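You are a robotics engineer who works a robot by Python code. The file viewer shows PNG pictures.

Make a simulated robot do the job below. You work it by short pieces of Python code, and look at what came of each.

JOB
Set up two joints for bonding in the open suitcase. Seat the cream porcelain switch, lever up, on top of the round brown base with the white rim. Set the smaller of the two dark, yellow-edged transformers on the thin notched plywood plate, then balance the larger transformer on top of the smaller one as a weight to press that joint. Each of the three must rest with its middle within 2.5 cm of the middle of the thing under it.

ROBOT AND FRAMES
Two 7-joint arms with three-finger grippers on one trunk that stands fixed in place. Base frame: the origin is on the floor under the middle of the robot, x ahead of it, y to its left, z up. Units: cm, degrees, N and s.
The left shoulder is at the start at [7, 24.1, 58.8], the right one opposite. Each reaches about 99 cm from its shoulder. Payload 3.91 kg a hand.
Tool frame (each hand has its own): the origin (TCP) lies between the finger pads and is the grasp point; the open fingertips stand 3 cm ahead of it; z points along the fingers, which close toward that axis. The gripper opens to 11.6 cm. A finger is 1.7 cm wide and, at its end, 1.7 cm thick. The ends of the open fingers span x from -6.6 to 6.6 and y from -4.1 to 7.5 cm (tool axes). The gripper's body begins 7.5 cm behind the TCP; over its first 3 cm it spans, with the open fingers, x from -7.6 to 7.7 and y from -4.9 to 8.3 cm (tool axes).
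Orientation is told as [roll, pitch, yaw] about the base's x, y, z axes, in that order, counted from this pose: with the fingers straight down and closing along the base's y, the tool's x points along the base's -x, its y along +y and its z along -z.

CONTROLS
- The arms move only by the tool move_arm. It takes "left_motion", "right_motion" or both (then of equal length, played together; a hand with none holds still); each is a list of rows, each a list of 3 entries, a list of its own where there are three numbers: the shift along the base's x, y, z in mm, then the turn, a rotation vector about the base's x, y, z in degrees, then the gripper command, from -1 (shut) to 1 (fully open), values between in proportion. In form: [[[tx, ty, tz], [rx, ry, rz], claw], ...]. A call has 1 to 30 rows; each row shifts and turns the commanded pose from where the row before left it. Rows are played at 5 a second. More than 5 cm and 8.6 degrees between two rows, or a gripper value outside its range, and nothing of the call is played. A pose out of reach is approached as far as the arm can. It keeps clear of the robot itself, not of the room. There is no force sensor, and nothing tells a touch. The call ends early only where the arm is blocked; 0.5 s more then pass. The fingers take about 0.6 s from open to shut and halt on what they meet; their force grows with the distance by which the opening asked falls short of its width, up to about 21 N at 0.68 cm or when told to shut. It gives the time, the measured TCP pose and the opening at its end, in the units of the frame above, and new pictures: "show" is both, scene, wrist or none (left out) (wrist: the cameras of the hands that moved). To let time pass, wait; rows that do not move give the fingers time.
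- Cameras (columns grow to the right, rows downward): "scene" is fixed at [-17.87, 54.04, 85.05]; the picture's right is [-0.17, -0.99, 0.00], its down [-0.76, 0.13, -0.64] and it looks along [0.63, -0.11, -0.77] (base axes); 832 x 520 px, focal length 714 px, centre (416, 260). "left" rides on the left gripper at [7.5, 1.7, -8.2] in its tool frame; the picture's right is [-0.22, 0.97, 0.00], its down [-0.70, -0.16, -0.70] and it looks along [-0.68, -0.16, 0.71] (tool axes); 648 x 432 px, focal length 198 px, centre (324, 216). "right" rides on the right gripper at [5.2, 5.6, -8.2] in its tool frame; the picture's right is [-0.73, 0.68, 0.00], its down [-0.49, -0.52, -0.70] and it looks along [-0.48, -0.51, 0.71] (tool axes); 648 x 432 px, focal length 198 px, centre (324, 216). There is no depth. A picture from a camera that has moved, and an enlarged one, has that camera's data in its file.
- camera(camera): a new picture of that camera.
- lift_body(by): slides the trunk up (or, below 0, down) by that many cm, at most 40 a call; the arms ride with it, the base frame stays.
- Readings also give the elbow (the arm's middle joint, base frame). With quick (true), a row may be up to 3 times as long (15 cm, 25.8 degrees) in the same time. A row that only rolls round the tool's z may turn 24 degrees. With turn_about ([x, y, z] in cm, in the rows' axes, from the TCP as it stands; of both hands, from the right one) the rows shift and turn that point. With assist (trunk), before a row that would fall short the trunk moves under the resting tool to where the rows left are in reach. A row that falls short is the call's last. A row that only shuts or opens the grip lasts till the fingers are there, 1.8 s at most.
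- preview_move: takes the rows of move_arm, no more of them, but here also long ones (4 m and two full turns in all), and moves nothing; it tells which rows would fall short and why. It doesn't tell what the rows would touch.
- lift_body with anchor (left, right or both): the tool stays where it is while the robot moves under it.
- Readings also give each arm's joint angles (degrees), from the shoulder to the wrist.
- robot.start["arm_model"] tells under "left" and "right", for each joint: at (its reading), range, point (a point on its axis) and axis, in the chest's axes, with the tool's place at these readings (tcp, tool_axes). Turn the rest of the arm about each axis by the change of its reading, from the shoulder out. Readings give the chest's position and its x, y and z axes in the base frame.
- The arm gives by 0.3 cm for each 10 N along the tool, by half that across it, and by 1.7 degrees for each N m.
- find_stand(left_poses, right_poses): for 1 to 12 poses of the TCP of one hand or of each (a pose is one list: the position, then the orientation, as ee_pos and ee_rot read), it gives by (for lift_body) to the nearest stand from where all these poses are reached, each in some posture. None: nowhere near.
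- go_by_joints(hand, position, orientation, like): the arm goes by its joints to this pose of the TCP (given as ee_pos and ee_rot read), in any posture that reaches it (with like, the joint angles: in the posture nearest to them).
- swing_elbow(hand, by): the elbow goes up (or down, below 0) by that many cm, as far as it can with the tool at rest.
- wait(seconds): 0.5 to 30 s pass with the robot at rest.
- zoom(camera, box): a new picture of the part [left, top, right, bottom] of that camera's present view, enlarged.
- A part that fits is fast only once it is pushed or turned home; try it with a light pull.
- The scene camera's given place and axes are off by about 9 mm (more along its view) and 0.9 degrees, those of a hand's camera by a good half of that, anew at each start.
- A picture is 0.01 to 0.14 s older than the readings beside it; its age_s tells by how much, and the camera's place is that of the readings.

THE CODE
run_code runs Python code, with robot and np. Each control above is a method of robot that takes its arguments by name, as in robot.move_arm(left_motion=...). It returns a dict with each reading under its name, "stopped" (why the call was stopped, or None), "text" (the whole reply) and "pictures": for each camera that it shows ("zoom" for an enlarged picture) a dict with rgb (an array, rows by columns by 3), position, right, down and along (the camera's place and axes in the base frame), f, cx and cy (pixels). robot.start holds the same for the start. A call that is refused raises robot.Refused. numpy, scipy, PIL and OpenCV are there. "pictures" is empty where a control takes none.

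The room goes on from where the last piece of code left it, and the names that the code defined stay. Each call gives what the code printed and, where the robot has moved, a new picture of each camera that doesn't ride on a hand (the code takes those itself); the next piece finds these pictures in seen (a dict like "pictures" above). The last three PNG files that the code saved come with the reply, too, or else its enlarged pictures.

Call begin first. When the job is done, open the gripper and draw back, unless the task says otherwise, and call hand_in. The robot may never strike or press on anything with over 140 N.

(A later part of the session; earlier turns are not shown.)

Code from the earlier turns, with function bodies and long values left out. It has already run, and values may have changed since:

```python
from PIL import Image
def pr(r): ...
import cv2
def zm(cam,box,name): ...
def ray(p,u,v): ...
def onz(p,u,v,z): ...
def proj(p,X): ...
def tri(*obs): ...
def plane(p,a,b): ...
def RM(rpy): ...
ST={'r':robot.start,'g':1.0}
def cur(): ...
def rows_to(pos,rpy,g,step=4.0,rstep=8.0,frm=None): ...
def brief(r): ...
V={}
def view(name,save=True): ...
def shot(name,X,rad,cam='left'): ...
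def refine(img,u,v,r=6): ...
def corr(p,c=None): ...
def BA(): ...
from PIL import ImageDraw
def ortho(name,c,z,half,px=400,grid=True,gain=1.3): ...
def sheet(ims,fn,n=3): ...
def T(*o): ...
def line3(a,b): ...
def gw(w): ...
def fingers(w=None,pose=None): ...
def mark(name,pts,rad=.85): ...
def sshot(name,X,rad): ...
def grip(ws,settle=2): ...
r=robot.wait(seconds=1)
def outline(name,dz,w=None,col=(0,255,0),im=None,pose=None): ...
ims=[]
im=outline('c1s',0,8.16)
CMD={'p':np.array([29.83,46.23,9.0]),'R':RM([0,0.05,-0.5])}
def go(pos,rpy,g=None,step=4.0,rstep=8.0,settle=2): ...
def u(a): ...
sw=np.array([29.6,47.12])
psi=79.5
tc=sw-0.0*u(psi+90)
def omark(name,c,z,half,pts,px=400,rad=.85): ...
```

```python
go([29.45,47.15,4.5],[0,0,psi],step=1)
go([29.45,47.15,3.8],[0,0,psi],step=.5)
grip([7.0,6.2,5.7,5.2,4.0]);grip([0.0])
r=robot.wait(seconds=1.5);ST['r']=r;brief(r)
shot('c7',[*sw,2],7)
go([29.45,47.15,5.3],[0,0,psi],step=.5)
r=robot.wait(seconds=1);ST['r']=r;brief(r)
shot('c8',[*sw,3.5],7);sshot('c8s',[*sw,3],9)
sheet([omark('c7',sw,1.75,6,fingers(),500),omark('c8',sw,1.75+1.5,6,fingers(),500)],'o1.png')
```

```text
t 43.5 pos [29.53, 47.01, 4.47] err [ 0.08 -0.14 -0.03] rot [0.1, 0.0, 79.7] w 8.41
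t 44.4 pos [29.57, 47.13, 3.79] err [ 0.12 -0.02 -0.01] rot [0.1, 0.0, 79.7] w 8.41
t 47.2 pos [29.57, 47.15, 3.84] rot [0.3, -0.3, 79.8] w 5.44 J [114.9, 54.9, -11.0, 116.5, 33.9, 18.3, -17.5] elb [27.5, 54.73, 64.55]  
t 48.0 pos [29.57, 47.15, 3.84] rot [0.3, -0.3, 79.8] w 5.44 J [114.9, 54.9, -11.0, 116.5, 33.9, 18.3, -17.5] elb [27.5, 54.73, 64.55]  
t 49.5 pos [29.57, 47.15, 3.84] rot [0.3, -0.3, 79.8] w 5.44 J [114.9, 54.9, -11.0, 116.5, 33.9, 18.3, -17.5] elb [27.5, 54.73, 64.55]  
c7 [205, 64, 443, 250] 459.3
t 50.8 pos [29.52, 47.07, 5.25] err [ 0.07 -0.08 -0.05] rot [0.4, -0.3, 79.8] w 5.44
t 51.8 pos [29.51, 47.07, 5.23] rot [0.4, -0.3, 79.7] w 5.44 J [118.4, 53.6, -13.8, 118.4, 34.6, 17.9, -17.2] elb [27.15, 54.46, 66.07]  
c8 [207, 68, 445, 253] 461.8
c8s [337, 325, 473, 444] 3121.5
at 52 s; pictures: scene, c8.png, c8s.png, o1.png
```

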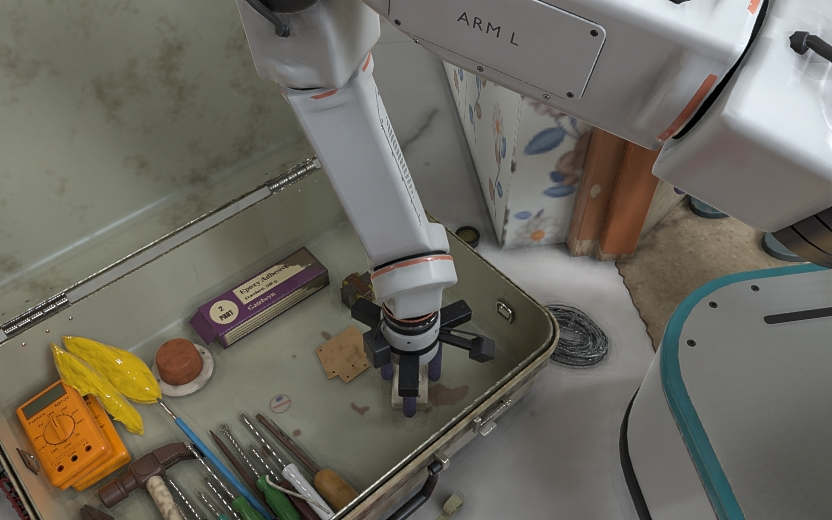

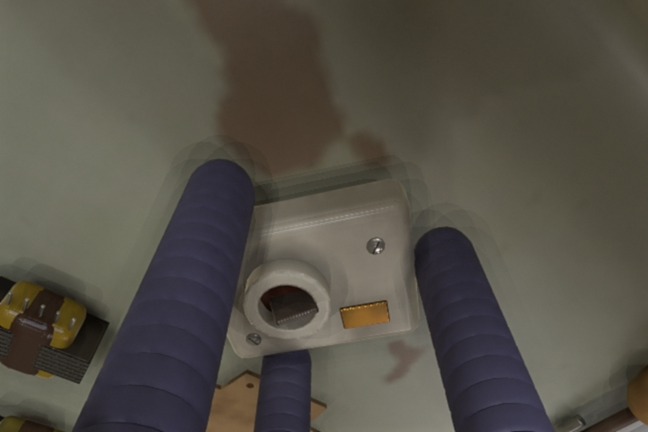

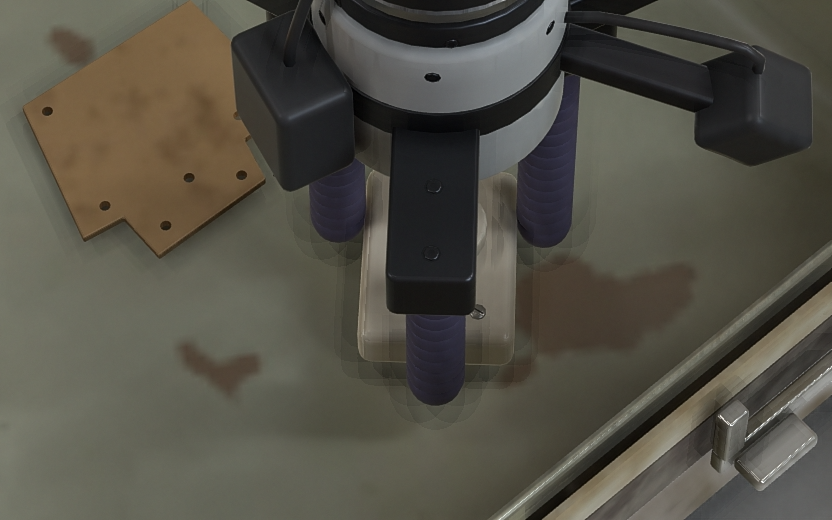

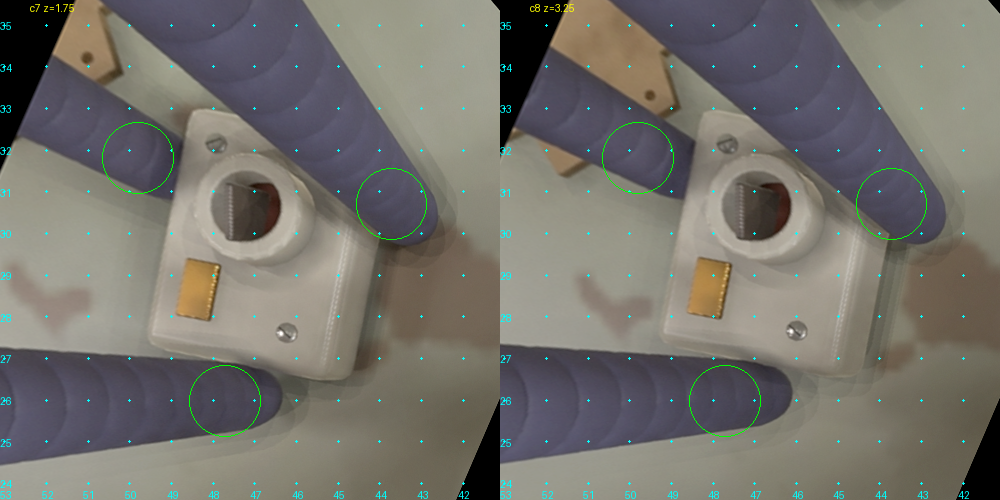

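```python
go([29.45,47.15,14],[0,0,psi],step=2,settle=1)
bc=np.array([38.3,77.17]);ps2=110
t2=bc+.33*u(ps2+90)
go([34,62,15],[0,0,95],step=2.5,settle=0)
go([*t2,14],[0,0,ps2],step=2.5)
shot('d1',[*bc,5],8);sshot('d1s',[*bc,6],9)
go([*t2,10],[0,0,ps2],step=1.5)
shot('d2',[*bc,5],8);sshot('d2s',[*bc,6],9)
sheet([Image.fromarray(V[k]['rgb']) for k in('d1','d2')],'o2.png')
sheet([ortho('d1',bc,4.3,6),ortho('d2',bc,4.3,6),ortho('d2',bc,cur()[0][2]-2.07,6)],'o1.png')
```

```text
t 53.3 pos [29.41, 47.14, 13.89] err [-0.04 -0.01 -0.11] rot [0.4, -0.2, 79.7] w 5.44
t 55.2 pos [34.06, 61.92, 14.91] err [ 0.06 -0.08 -0.09] rot [0.4, 0.0, 94.8] w 5.44
t 57.0 pos [37.92, 76.89, 13.88] err [-0.07 -0.17 -0.12] rot [0.1, -0.5, 110.2] w 5.44
d1 [226, 20, 404, 209] 452.0
d1s [98, 292, 238, 407] 3230.1
t 58.4 pos [38.06, 77.13, 9.89] err [ 0.07  0.07 -0.11] rot [0.4, -0.1, 110.1] w 5.44
d2 [208, 15, 426, 234] 390.1
d2s [98, 292, 238, 407] 3230.1
at 58 s; pictures: scene, d2s.png, o2.png, o1.png
```

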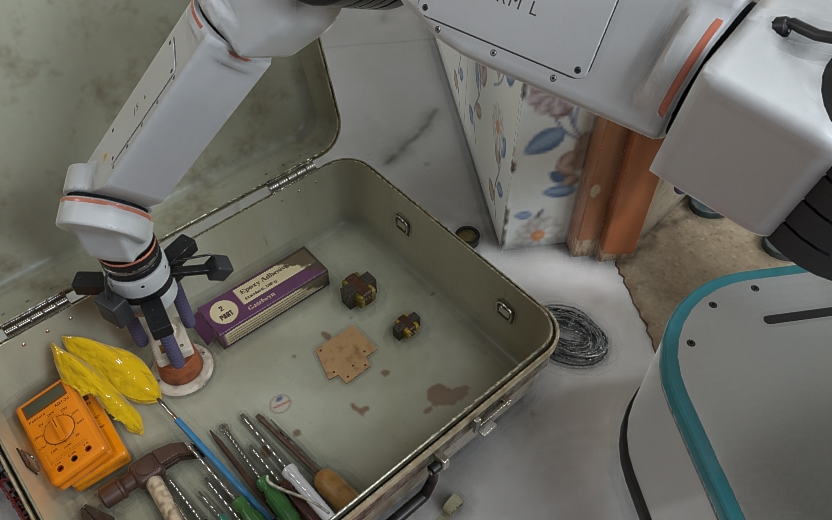

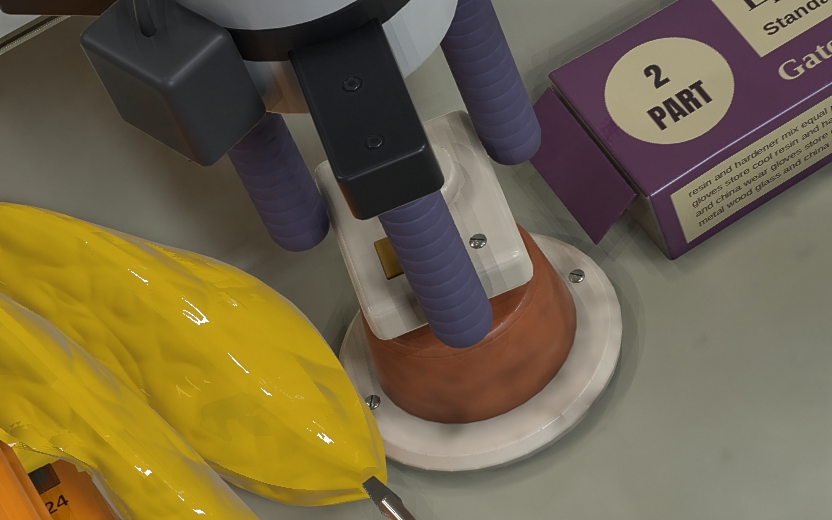

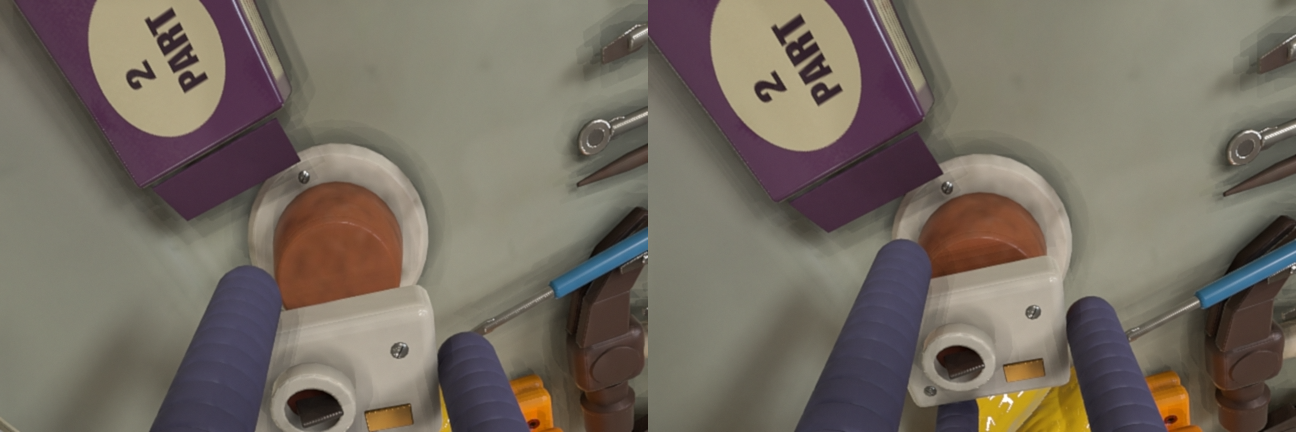

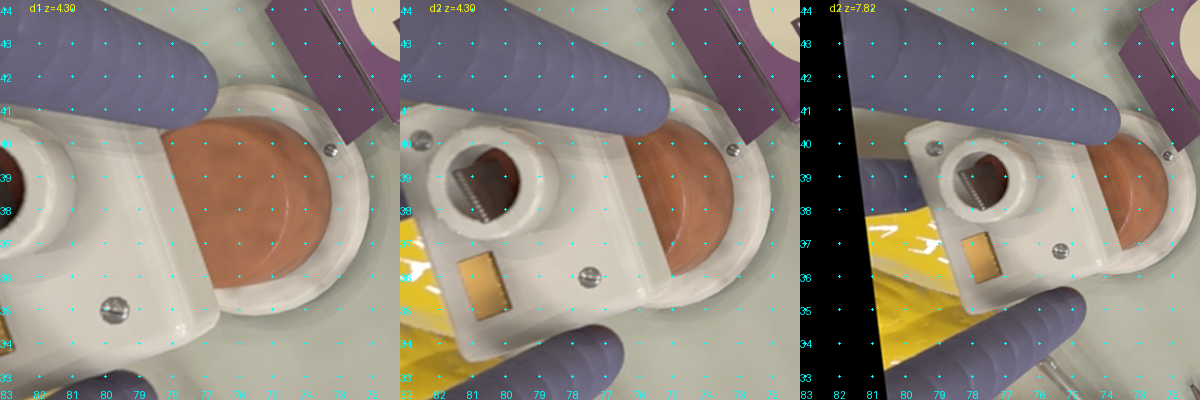

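```python
t2=t2+[0,-.1]
go([*t2,8.8],[0,0,ps2],step=.6)
ims=[]
for z in (8.5,8.3,8.1,7.9):
    r=go([*t2,z],[0,0,ps2],step=.3)
    q=sshot('d3s',[*bc,4.5],5);ims.append(Image.fromarray(q['rgb']).resize((624,390)))
    if r['left_ee_pos'][2]-z>0.1:break
sheet(ims,'o1.png',2)
shot('d3',[*bc,5],6)
```

```text
t 59.4 pos [38.11, 76.91, 8.75] err [ 0.12 -0.05 -0.05] rot [0.4, -0.1, 110.1] w 5.44
t 60.3 pos [38.02, 76.8, 8.54] err [ 0.03 -0.16  0.04] rot [0.4, -0.1, 110.1] w 5.44
d3s [133, 322, 210, 385] 5896.2
t 61.0 pos [38.06, 76.88, 8.36] err [ 0.07 -0.08  0.06] rot [0.4, -0.1, 110.1] w 5.44
d3s [133, 322, 210, 385] 5896.2
t 61.7 pos [38.13, 76.8, 8.02] err [ 0.14 -0.16 -0.08] rot [0.4, 0.0, 110.1] w 5.44
d3s [133, 322, 210, 385] 5896.2
t 62.4 pos [38.18, 76.93, 7.97] err [ 0.19 -0.03  0.07] rot [0.2, 0.0, 110.4] w 5.44
d3s [133, 322, 210, 385] 5896.2
d3 [230, 77, 403, 237] 533.9
at 62 s; pictures: scene, d3s.png, o1.png, d3.png
```

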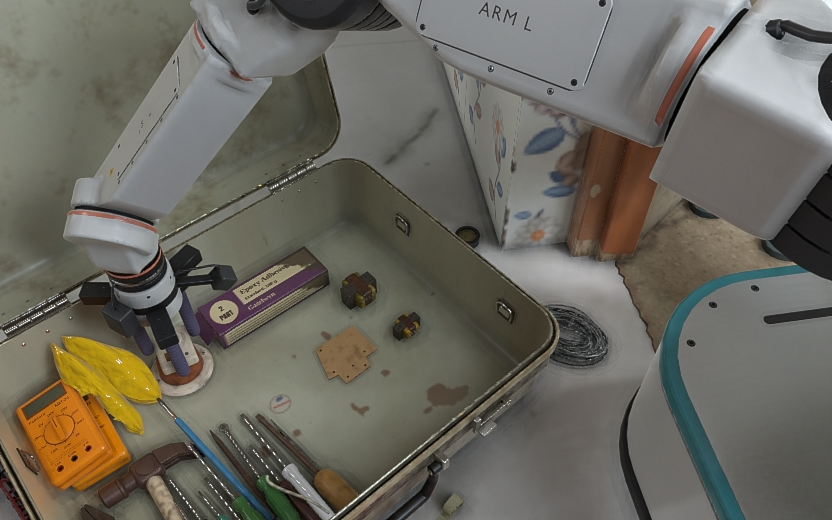

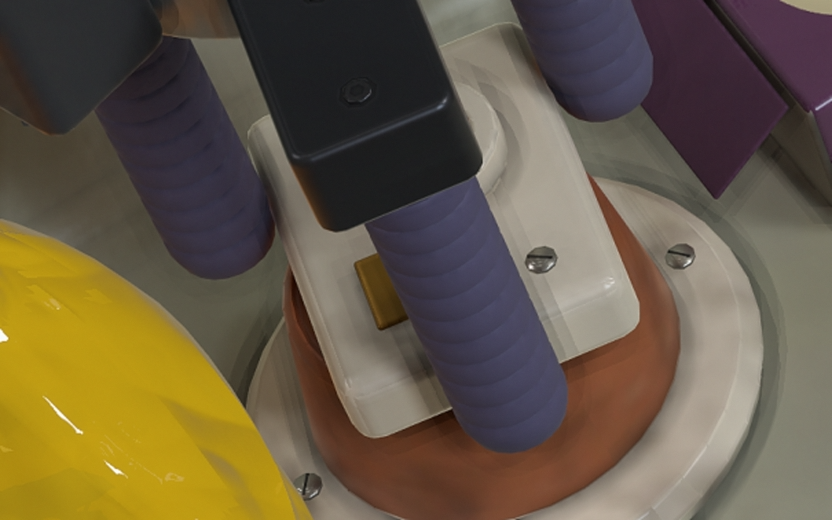

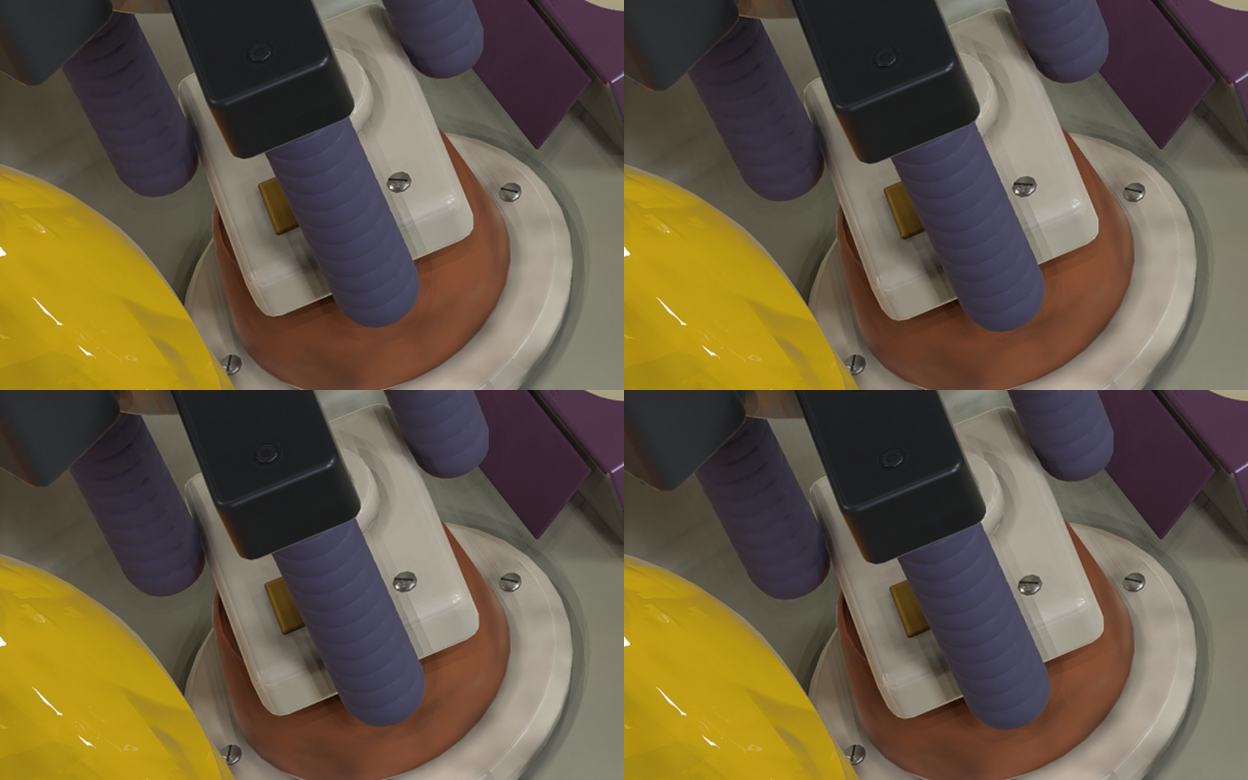

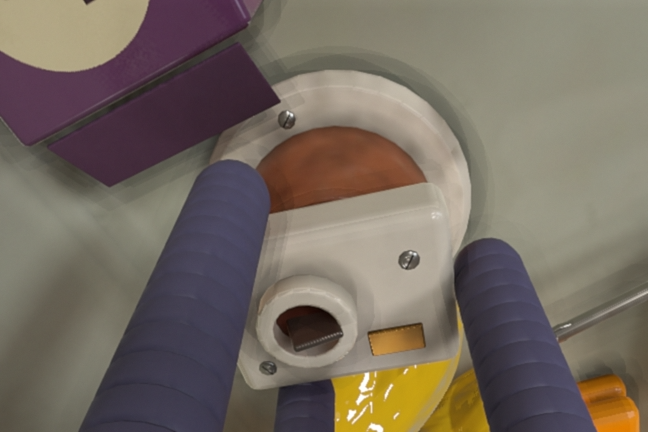

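```python
def track(a,b,uv,h=22,s=25):
    A=cv2.cvtColor(a,cv2.COLOR_RGB2GRAY).astype(np.float32);B=cv2.cvtColor(b,cv2.COLOR_RGB2GRAY).astype(np.float32)
    x,y=uv;t=A[y-h:y+h,x-h:x+h];m=cv2.matchTemplate(B[y-h-s:y+h+s,x-h-s:x+h+s],t,cv2.TM_CCOEFF_NORMED)
    _,mx,_,(i,j)=cv2.minMaxLoc(m);return i-s,j-s,round(mx,2)
a=V['d3s']['rgb']
go([*t2,7.72],[0,0,ps2],step=.3)
b=sshot('d4s',[*bc,4.5],5)['rgb']
print('switch screw',track(a,b,(541,260)),'rail',track(a,b,(357,92)),'base screw',track(a,b,(680,256)))
```

```text
t 63.1 pos [38.19, 76.95, 7.97] err [ 0.2  -0.01  0.25] rot [0.4, 0.0, 110.1] w 5.44
d4s [133, 322, 210, 385] 5896.2
switch screw (-1, 0, 0.99) rail (-1, 0, 0.94) base screw (0, 0, 0.99)
at 63 s; pictures: scene, d4s.png
```

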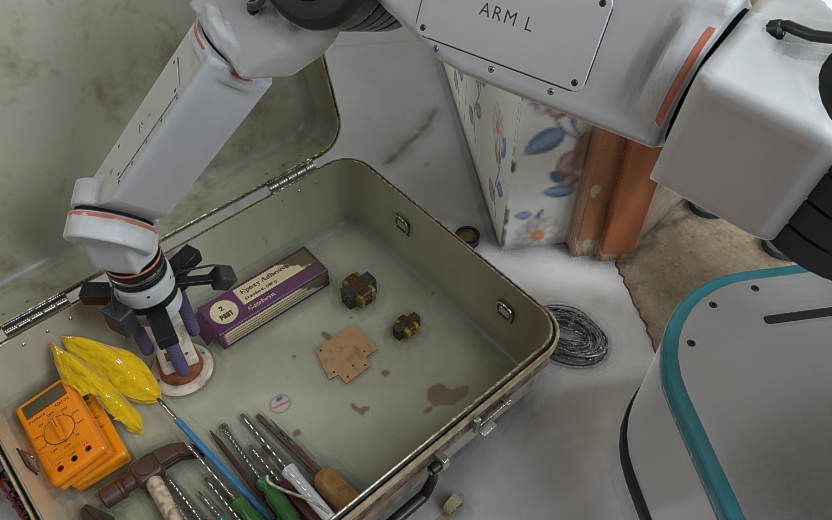

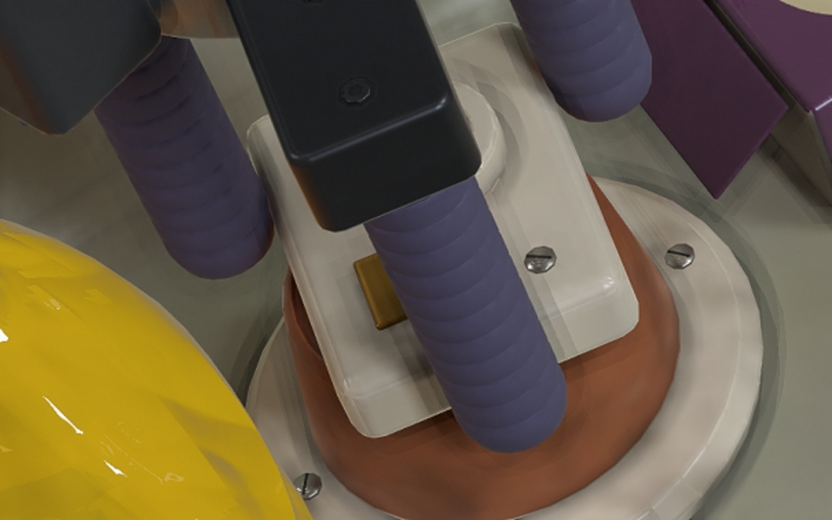

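```python
go([*t2,7.92],[0,0,ps2],step=.3)
grip([5.8,6.4,7.2],3)
r=robot.wait(seconds=.5);ST['r']=r;brief(r)
go([*t2,11.5],[0,0,ps2],step=1)
go([*t2,16],[0,0,ps2],step=2)
shot('d5',[*bc,5],7);sshot('d5s',[*bc,4.5],6)
sheet([ortho('d5',bc,5.95,6),ortho('d5s',bc,5.95,6)],'o1.png')
```

```text
t 63.8 pos [38.22, 76.94, 7.98] err [ 0.23 -0.02  0.06] rot [0.4, 0.0, 110.2] w 5.44
t 65.6 pos [38.19, 76.95, 8.0] rot [0.1, -0.2, 110.0] w 7.18 J [98.3, 42.8, -32.7, 66.7, 57.2, -45.6, 37.7] elb [33.03, 50.74, 59.32]  
t 66.1 pos [38.19, 76.95, 8.0] rot [0.1, -0.2, 110.0] w 7.18 J [98.3, 42.8, -32.7, 66.7, 57.2, -45.6, 37.7] elb [33.03, 50.74, 59.32]  
t 67.7 pos [38.08, 76.91, 11.56] err [ 0.09 -0.05  0.06] rot [0.1, -0.2, 110.0] w 7.18
t 68.8 pos [37.9, 77.02, 15.94] err [-0.09  0.06 -0.06] rot [0.1, -0.2, 110.0] w 7.18
d5 [246, 36, 389, 190] 554.7
d5s [125, 316, 217, 392] 4887.6
at 69 s; pictures: scene, d5.png, d5s.png, o1.png
```

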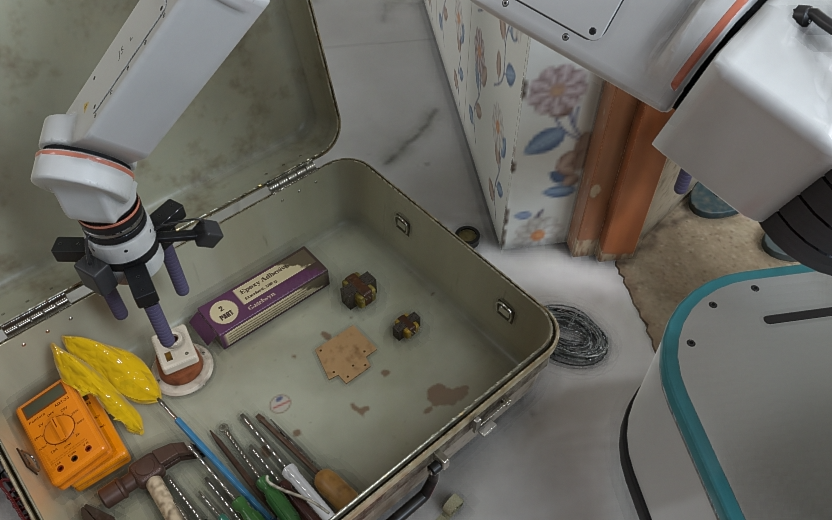

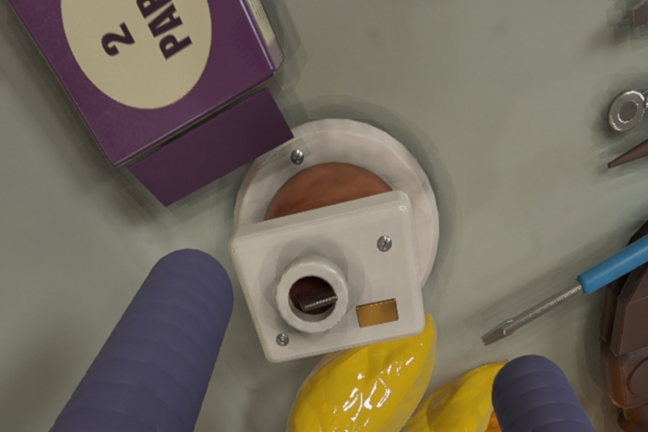

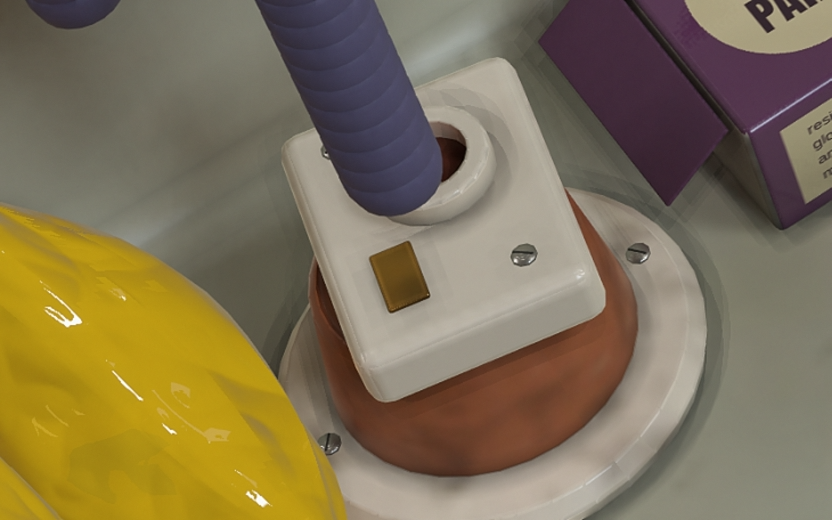

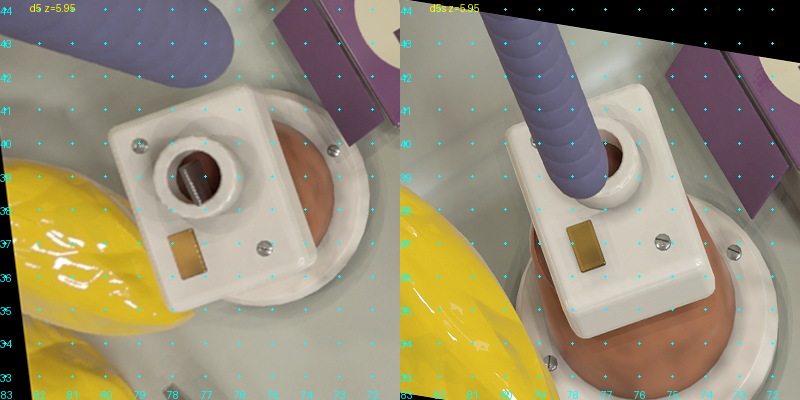

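```python
def wide(name):
    view(name,False);V[name]['cam']='left'
go([38,58,20],[0,0,80],g=1.0)
go([41,45,20],[0,0,100]);wide('e1');shot('e1z',[43,39,13],8)
go([41,47,20],[0,0,20]);wide('e2');shot('e2z',[43,39,13],8)
go([41,47,20],[0,0,-59]);wide('e3');shot('e3z',[43,39,13],8)
sshot('e3s',[41,47,28],13)
sheet([ortho(k,[43,41],13,10,500) for k in('e1','e2','e3','s0')],'o1.png',2)
sheet([Image.fromarray(V[k]['rgb']) for k in('e1','e2','e3')],'o2.png',2)
Image.fromarray(V['e3s']['rgb']).save('o3.png')
```

```text
t 70.4 pos [37.94, 58.11, 20.16] err [-0.06  0.11  0.16] rot [0.1, -0.1, 80.0] w 11.59
t 71.6 pos [41.14, 44.75, 20.05] err [ 0.14 -0.25  0.05] rot [0.3, -0.4, 99.9] w 11.59
e1z [137, 0, 422, 175] 449.6
t 74.3 pos [40.93, 46.9, 19.98] err [-0.07 -0.1  -0.02] rot [0.1, -0.3, 20.0] w 11.59
e2z [118, 39, 321, 226] 456.8
t 76.8 pos [41.0, 46.92, 20.0] err [ 0.   -0.08  0.  ] rot [-0.2, -0.2, -59.1] w 11.59
e3z [245, 158, 390, 258] 854.3
e3s [274, 112, 499, 270] 2351.0
at 77 s; pictures: scene, o1.png, o2.png, o3.png
```

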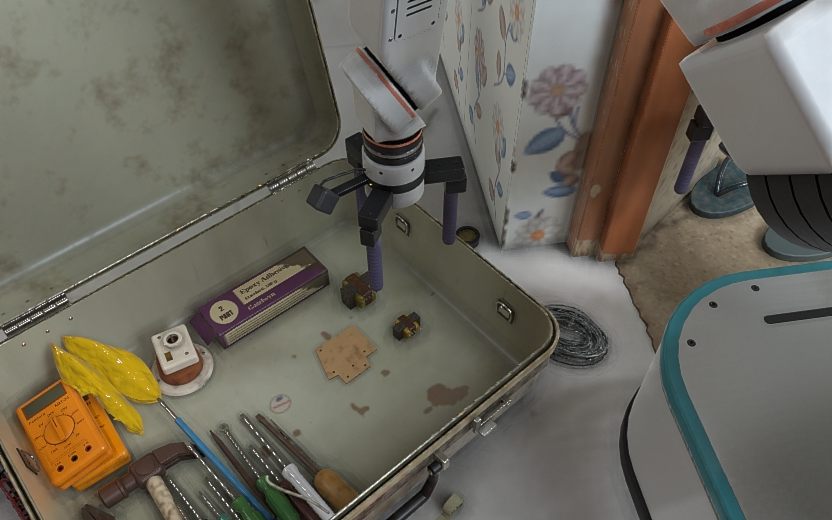

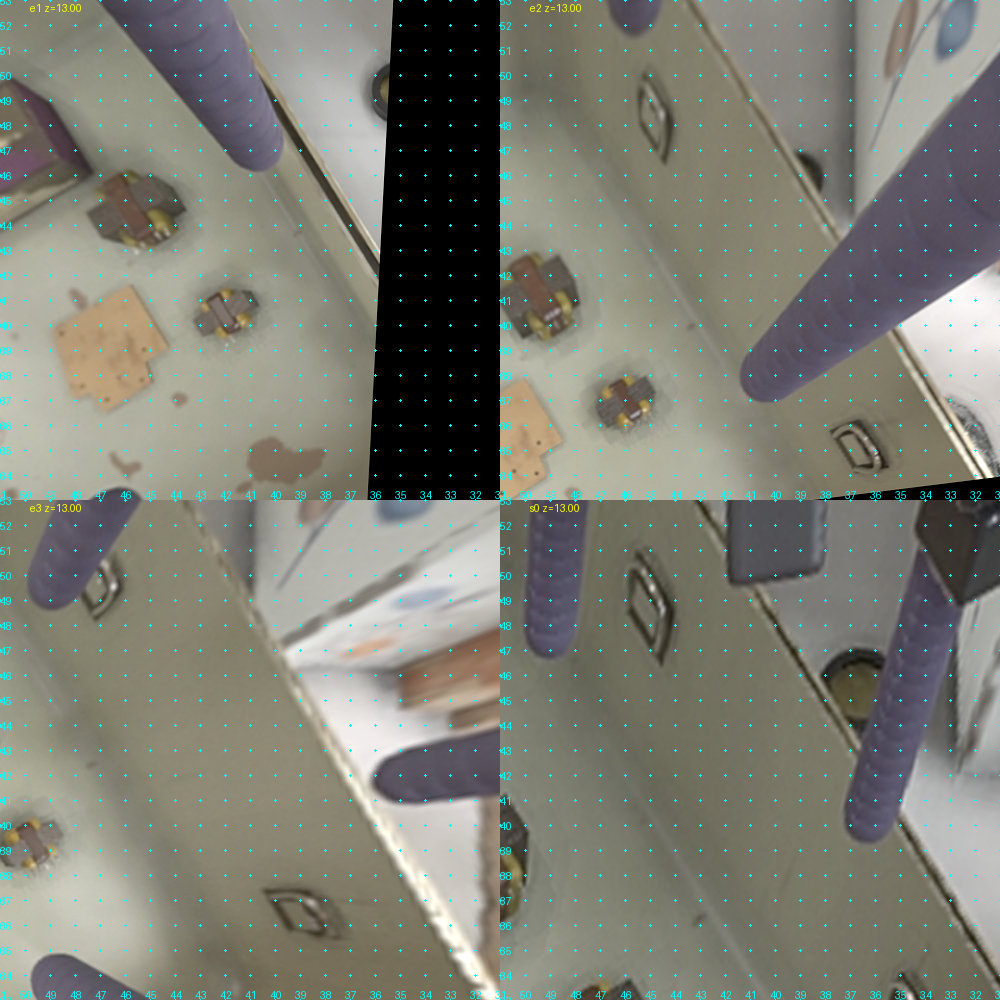

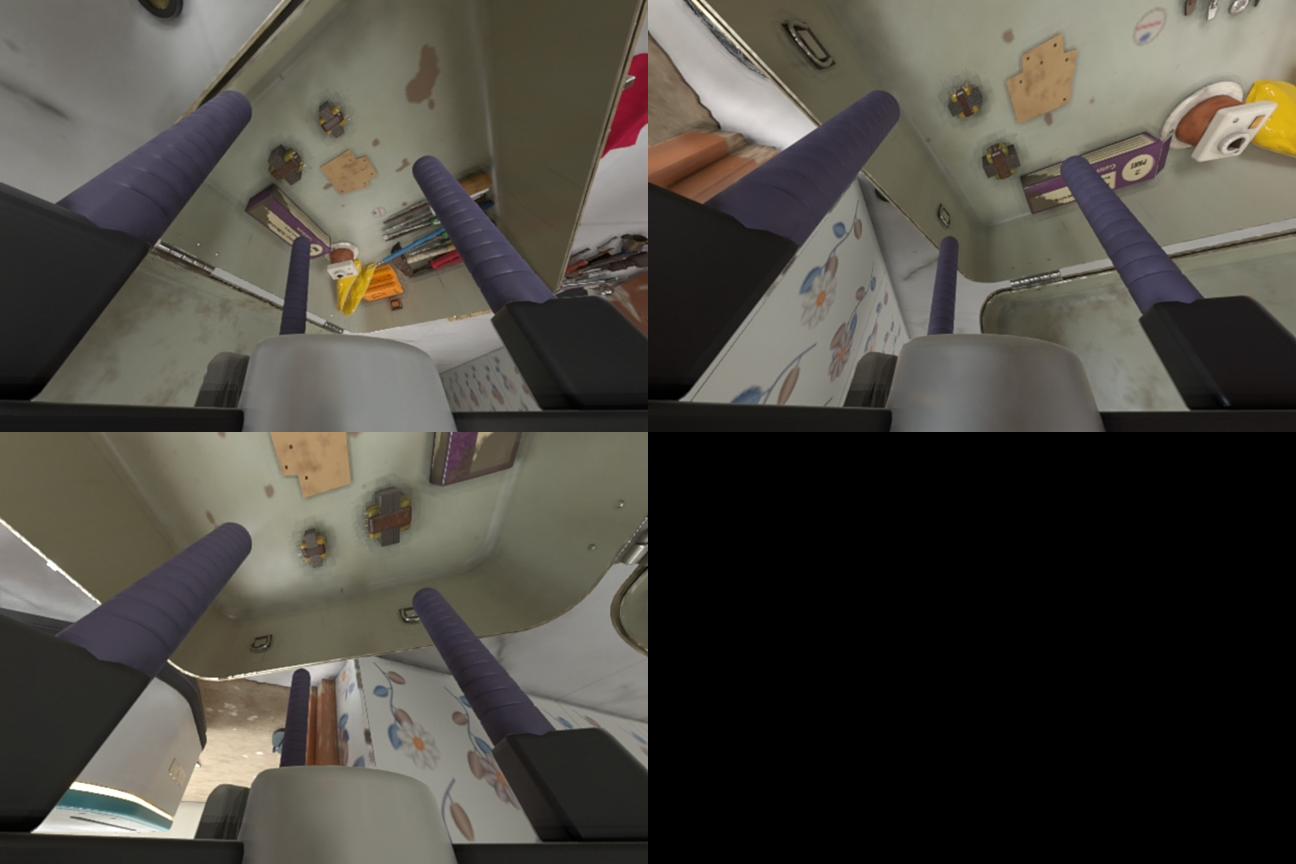

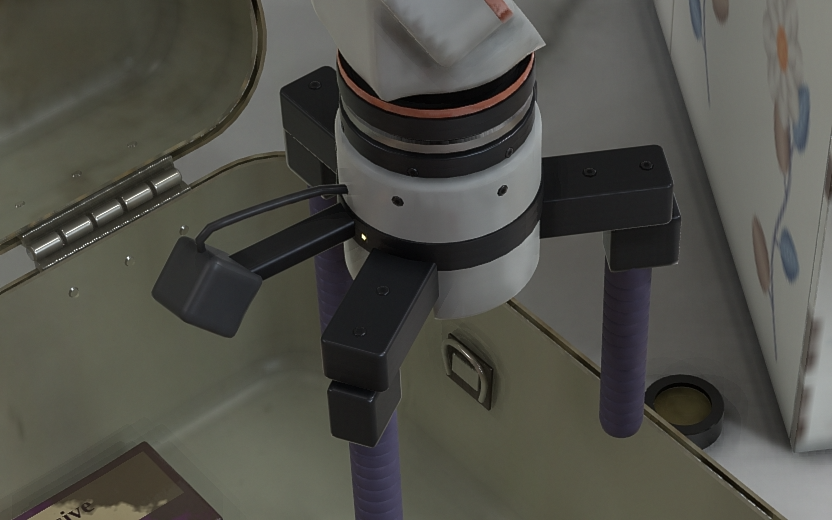

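```python
go([42,50,12],[0,0,-59],g=gw(6.2))
shot('f1',[42,52,1],10)
sheet([ortho('a3',[37.5,54.5],.3,6,500),ortho('f1',[37.5,54.5],.3,6,500)],'o1.png')
sheet([ortho(k,[46,52],z,8,500) for z in(0.1,3.3) for k in('f1','s1')],'o2.png',2)
p=corr(V['a3']);pl=np.array([onz(p,a,b,.3) for a,b in[(280,117),(405,118),(423,267),(328,289),(314,255),(283,255),(250,167),(286,155)]])[:,:2]
print(pl.round(2))
m=cv2.moments(pl.astype(np.float32));print('centroid',m['m10']/m['m00'],m['m01']/m['m00'],cv2.minAreaRect(pl.astype(np.float32)))
```

```text
t 77.9 pos [41.83, 49.95, 12.02] err [-0.17 -0.05  0.02] rot [0.1, -0.1, -59.1] w 6.16
f1 [213, 0, 451, 195] 438.1
[[33.76 57.63]
 [38.83 59.14]
 [42.15 53.36]
 [37.65 50.68]
 [36.48 52.3 ]
 [34.94 51.83]
 [32.78 55.38]
 [34.26 56.33]]
centroid 37.424557245831146 54.9538874689681 ((37.11982727050781, 54.97121810913086), (7.118800640106201, 7.959818363189697), 29.857322692871094)
at 78 s; pictures: scene, f1.png, o1.png, o2.png
```

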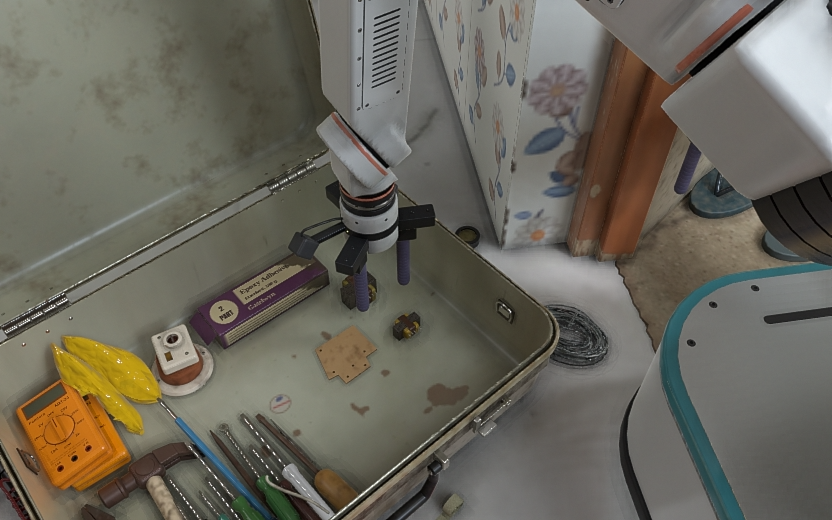

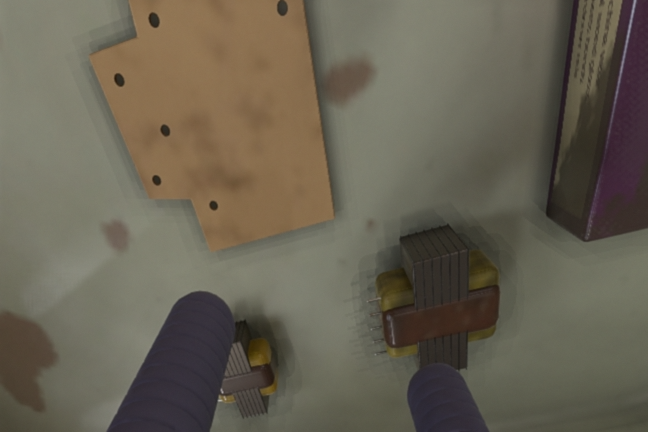

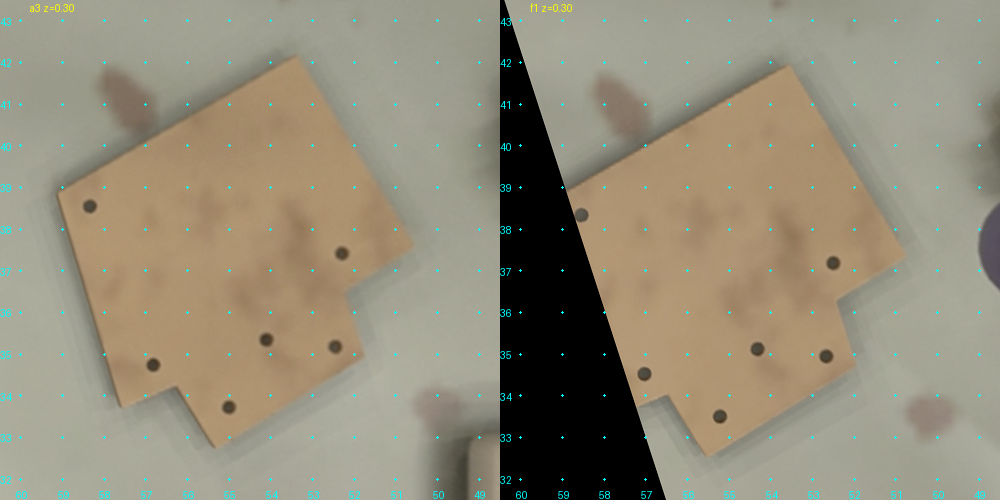

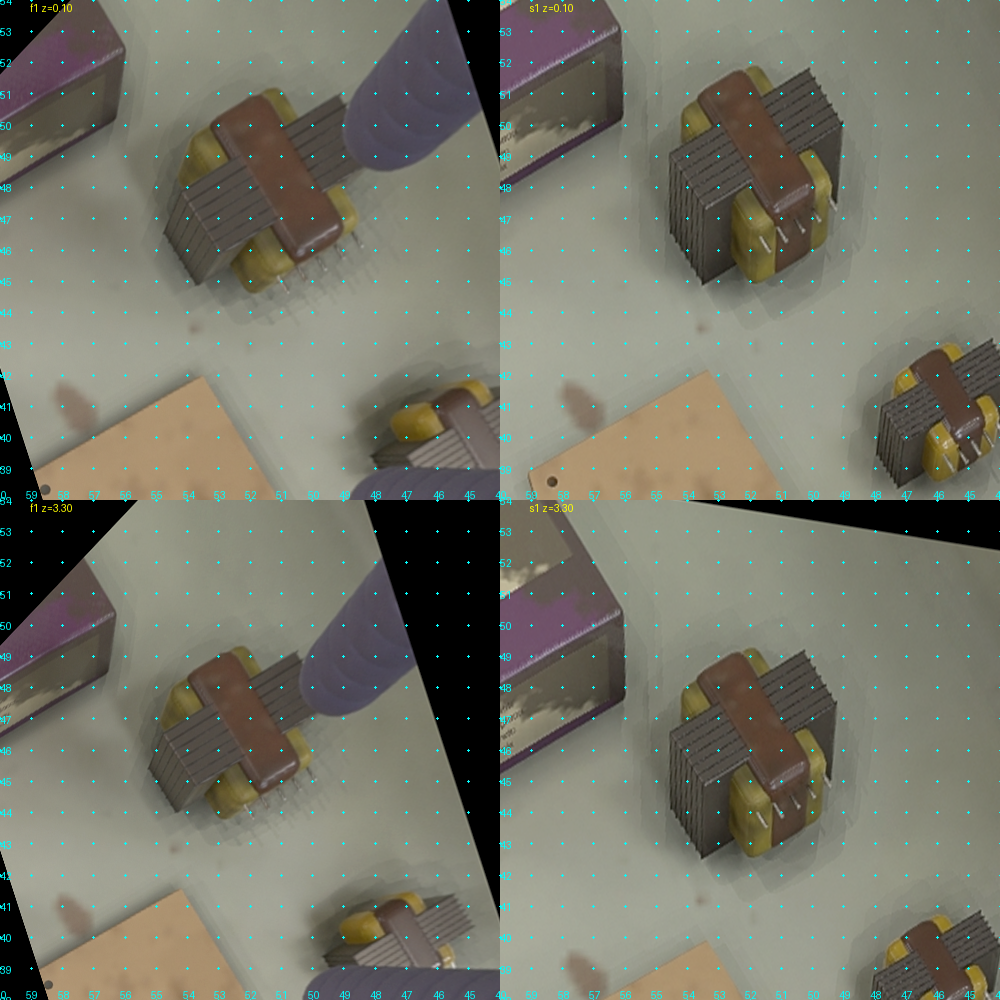

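```python
sc=np.array([40.1,45.87]);ps=-59
t3=sc-.5*u(31)
go([*t3,12],[0,0,ps],g=gw(5.4),step=3)
go([*t3,6.6],[0,0,ps],step=1.5)
shot('f2',[*sc,2],5);sshot('f2s',[40,45,7],11)
cp=(CMD['p'],CMD['R'])
sheet([omark(k,sc,2.25,4.5,fingers(5.4,cp)+fingers(3.46,cp),450) for k in('a6','f2','f2s')],'o1.png')
```

```text
t 78.8 pos [39.71, 45.73, 11.96] err [ 0.04  0.12 -0.04] rot [0.1, -0.1, -59.1] w 5.33
t 80.1 pos [39.83, 45.58, 6.74] err [ 0.16 -0.03  0.14] rot [0.0, -0.1, -59.1] w 5.33
f2 [259, 91, 396, 212] 706.0
f2s [328, 238, 487, 366] 2902.0
at 80 s; pictures: scene, f2.png, f2s.png, o1.png
```

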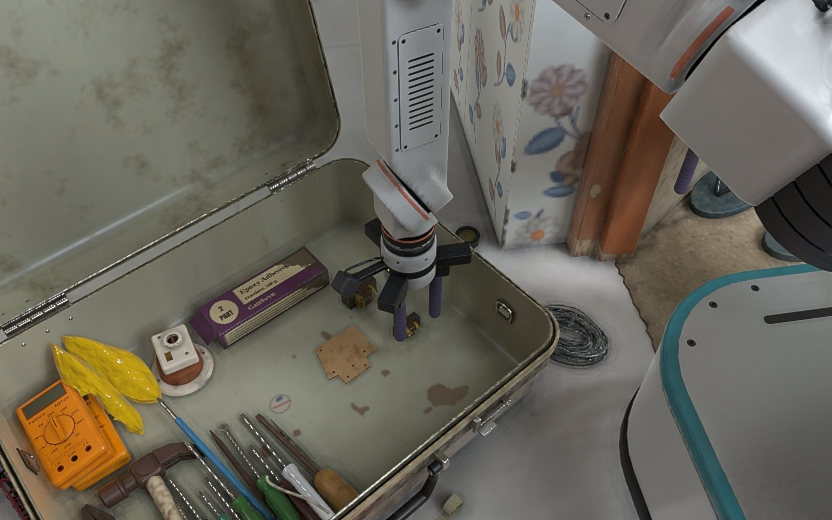

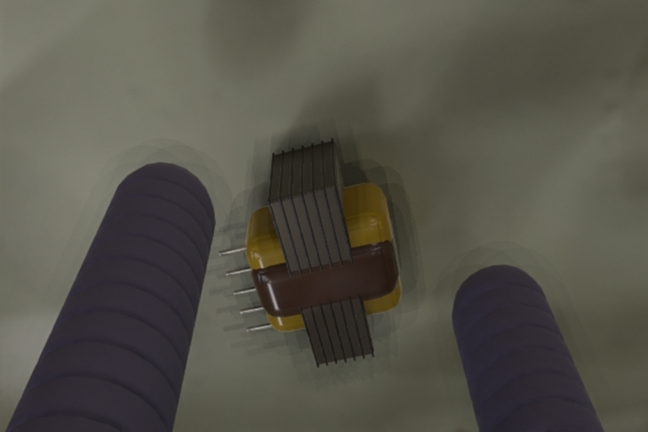

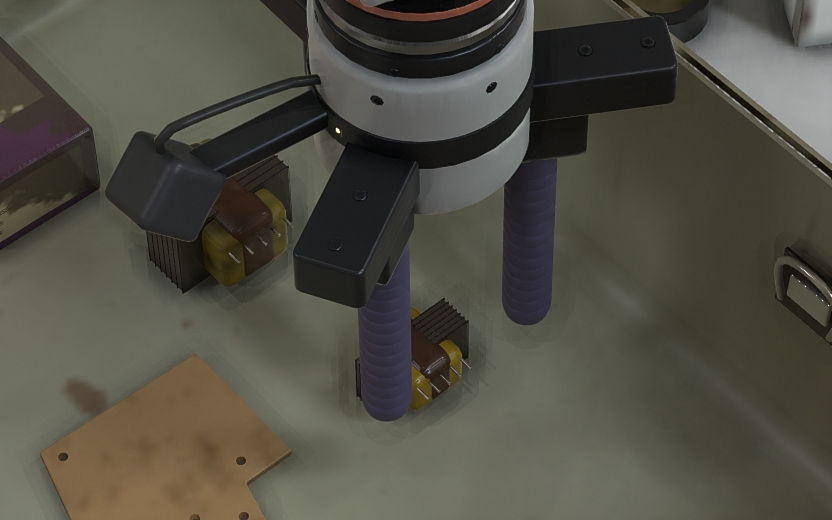

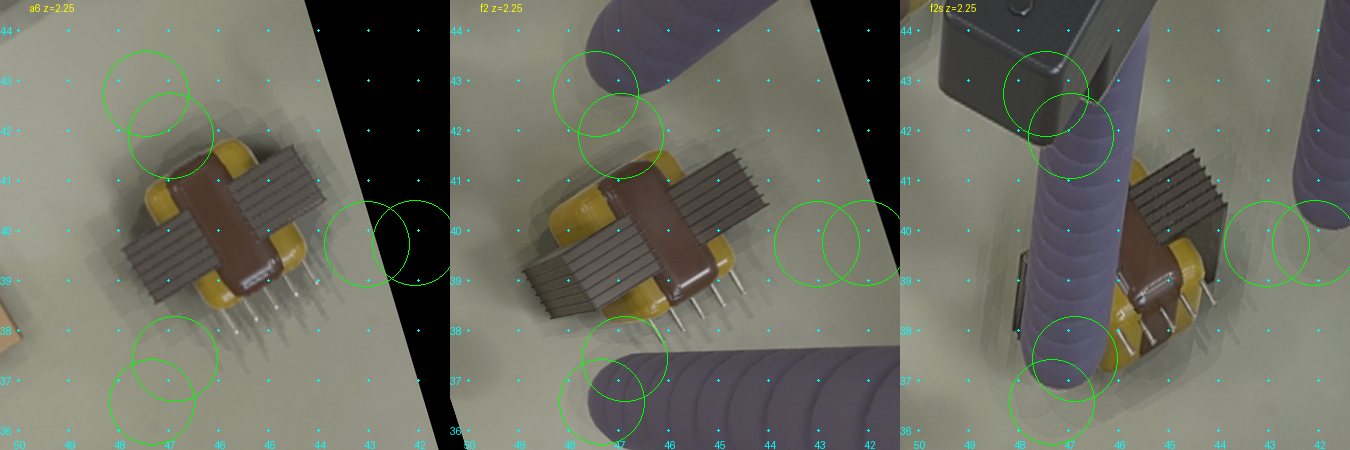

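```python
t3=t3+.08*u(121)
go([*t3,4.8],[0,0,ps],step=.7)
go([*t3,3.85],[0,0,ps],step=.5)
shot('f3',[*sc,2],5);sshot('f3s',[40,45,7],11)
sheet([omark(k,sc,2.3,4.5,fingers()+fingers(3.46),600) for k in('f3','f3s')],'o1.png')
```

```text
t 81.2 pos [39.68, 45.57, 4.75] err [ 0.05 -0.11 -0.05] rot [0.0, -0.1, -59.1] w 5.33
t 82.3 pos [39.64, 45.61, 3.93] err [ 0.01 -0.07  0.08] rot [0.0, -0.1, -59.1] w 5.33
f3 [249, 103, 411, 235] 647.2
f3s [328, 238, 487, 366] 2902.0
at 82 s; pictures: scene, f3.png, f3s.png, o1.png
```

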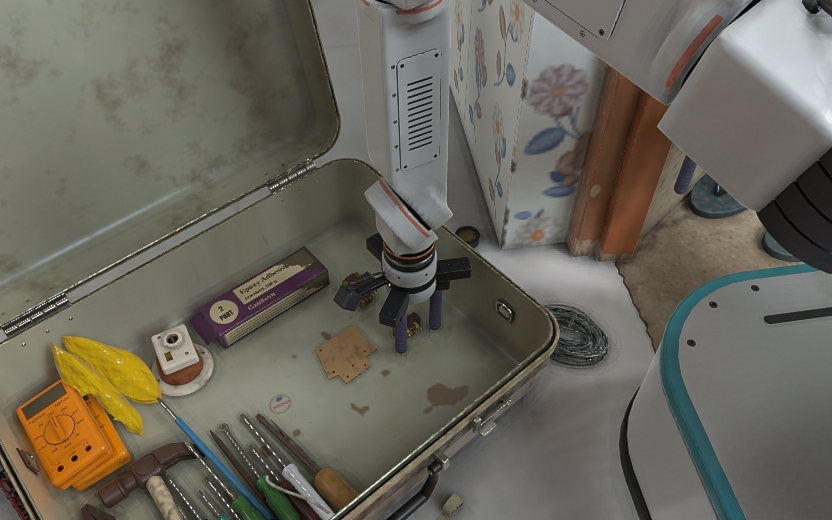

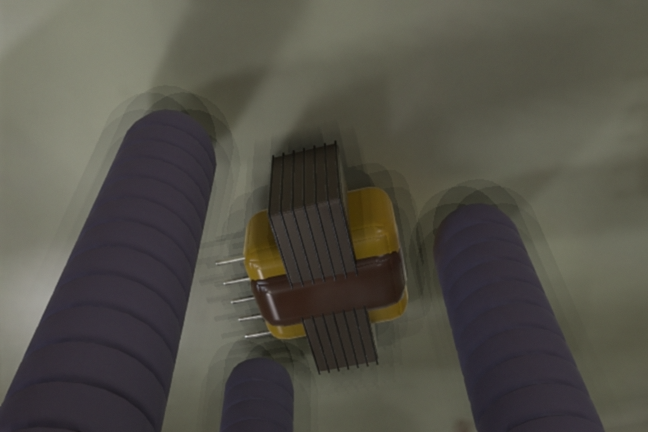

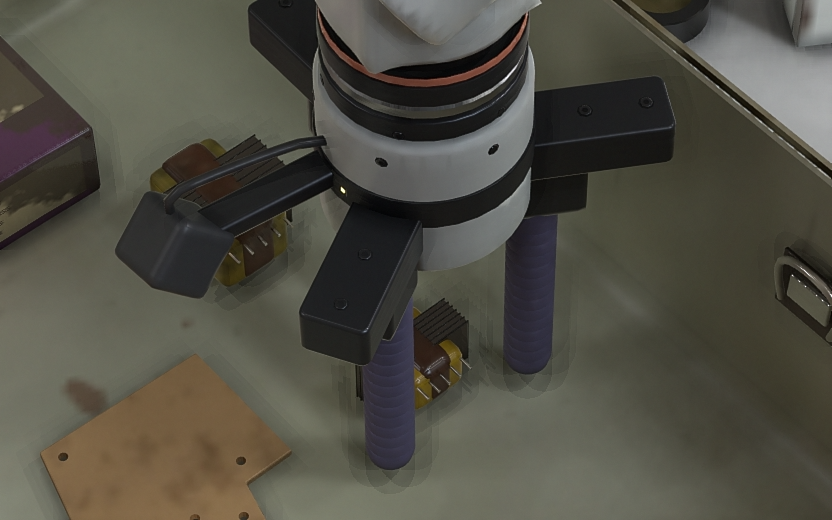

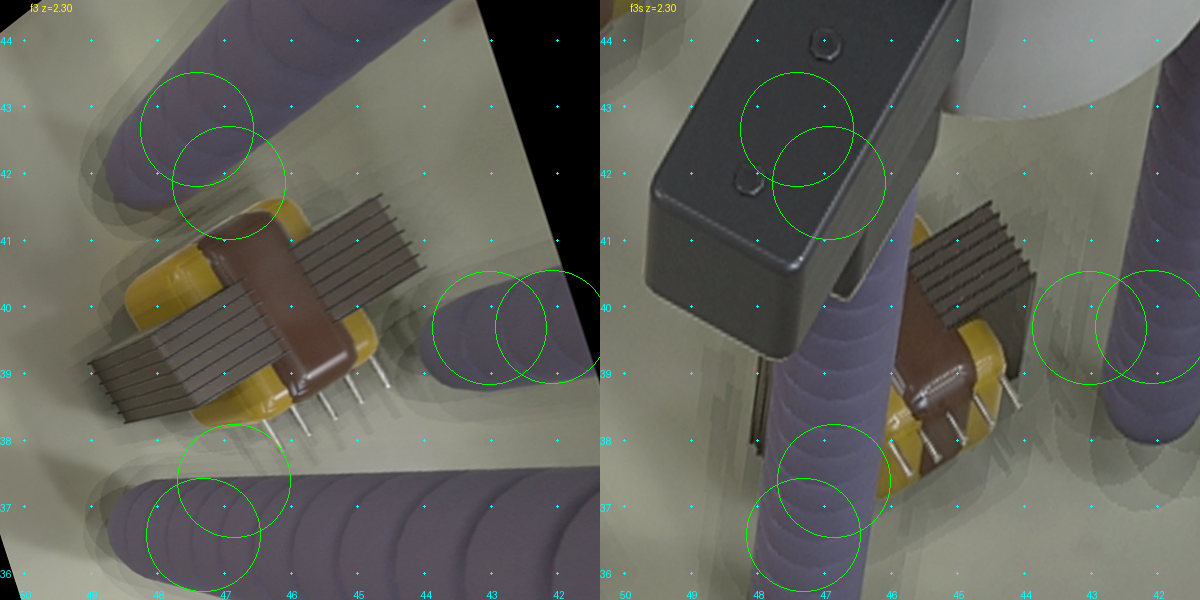

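```python
t3=t3+.06*u(121)
go([*t3,3.82],[0,0,ps],step=.5)
grip([4.6,4.1,3.7,3.3,2.5])
r=robot.wait(seconds=1.5);ST['r']=r;brief(r)
shot('f4',[*sc,2],5)
go([*t3,5.3],[0,0,ps],step=.5)
r=robot.wait(seconds=1);ST['r']=r;brief(r)
shot('f5',[*sc,3.5],5);sshot('f5s',[*sc,3],6)
sheet([omark('f4',sc,2.25,4.5,fingers(),500),omark('f5',sc,2.25+1.48,4.5,fingers(),500)],'o1.png')
```

```text
t 83.0 pos [39.63, 45.51, 3.74] err [ 0.03 -0.22 -0.08] rot [0.0, -0.1, -59.1] w 5.33
t 85.2 pos [39.62, 45.55, 3.88] rot [0.0, -0.1, -58.8] w 3.21 J [108.6, 31.9, -10.3, 106.9, -13.9, 1.8, -79.2] elb [37.57, 44.01, 65.61]  
t 86.7 pos [39.65, 45.56, 3.87] rot [0.0, -0.1, -58.8] w 3.12 J [108.5, 31.9, -10.3, 106.8, -13.9, 1.8, -79.2] elb [37.54, 44.13, 65.67]  
f4 [249, 107, 411, 237] 657.1
t 87.8 pos [39.67, 45.68, 5.18] err [ 0.07 -0.05 -0.12] rot [0.0, -0.1, -58.8] w 3.12
t 88.8 pos [39.67, 45.67, 5.17] rot [0.0, -0.2, -58.8] w 3.08 J [111.0, 31.6, -11.4, 108.6, -13.9, 1.3, -79.0] elb [37.21, 43.9, 66.93]  
f5 [249, 108, 411, 238] 657.1
f5s [360, 282, 444, 351] 5383.5
at 89 s; pictures: scene, f5.png, f5s.png, o1.png
```

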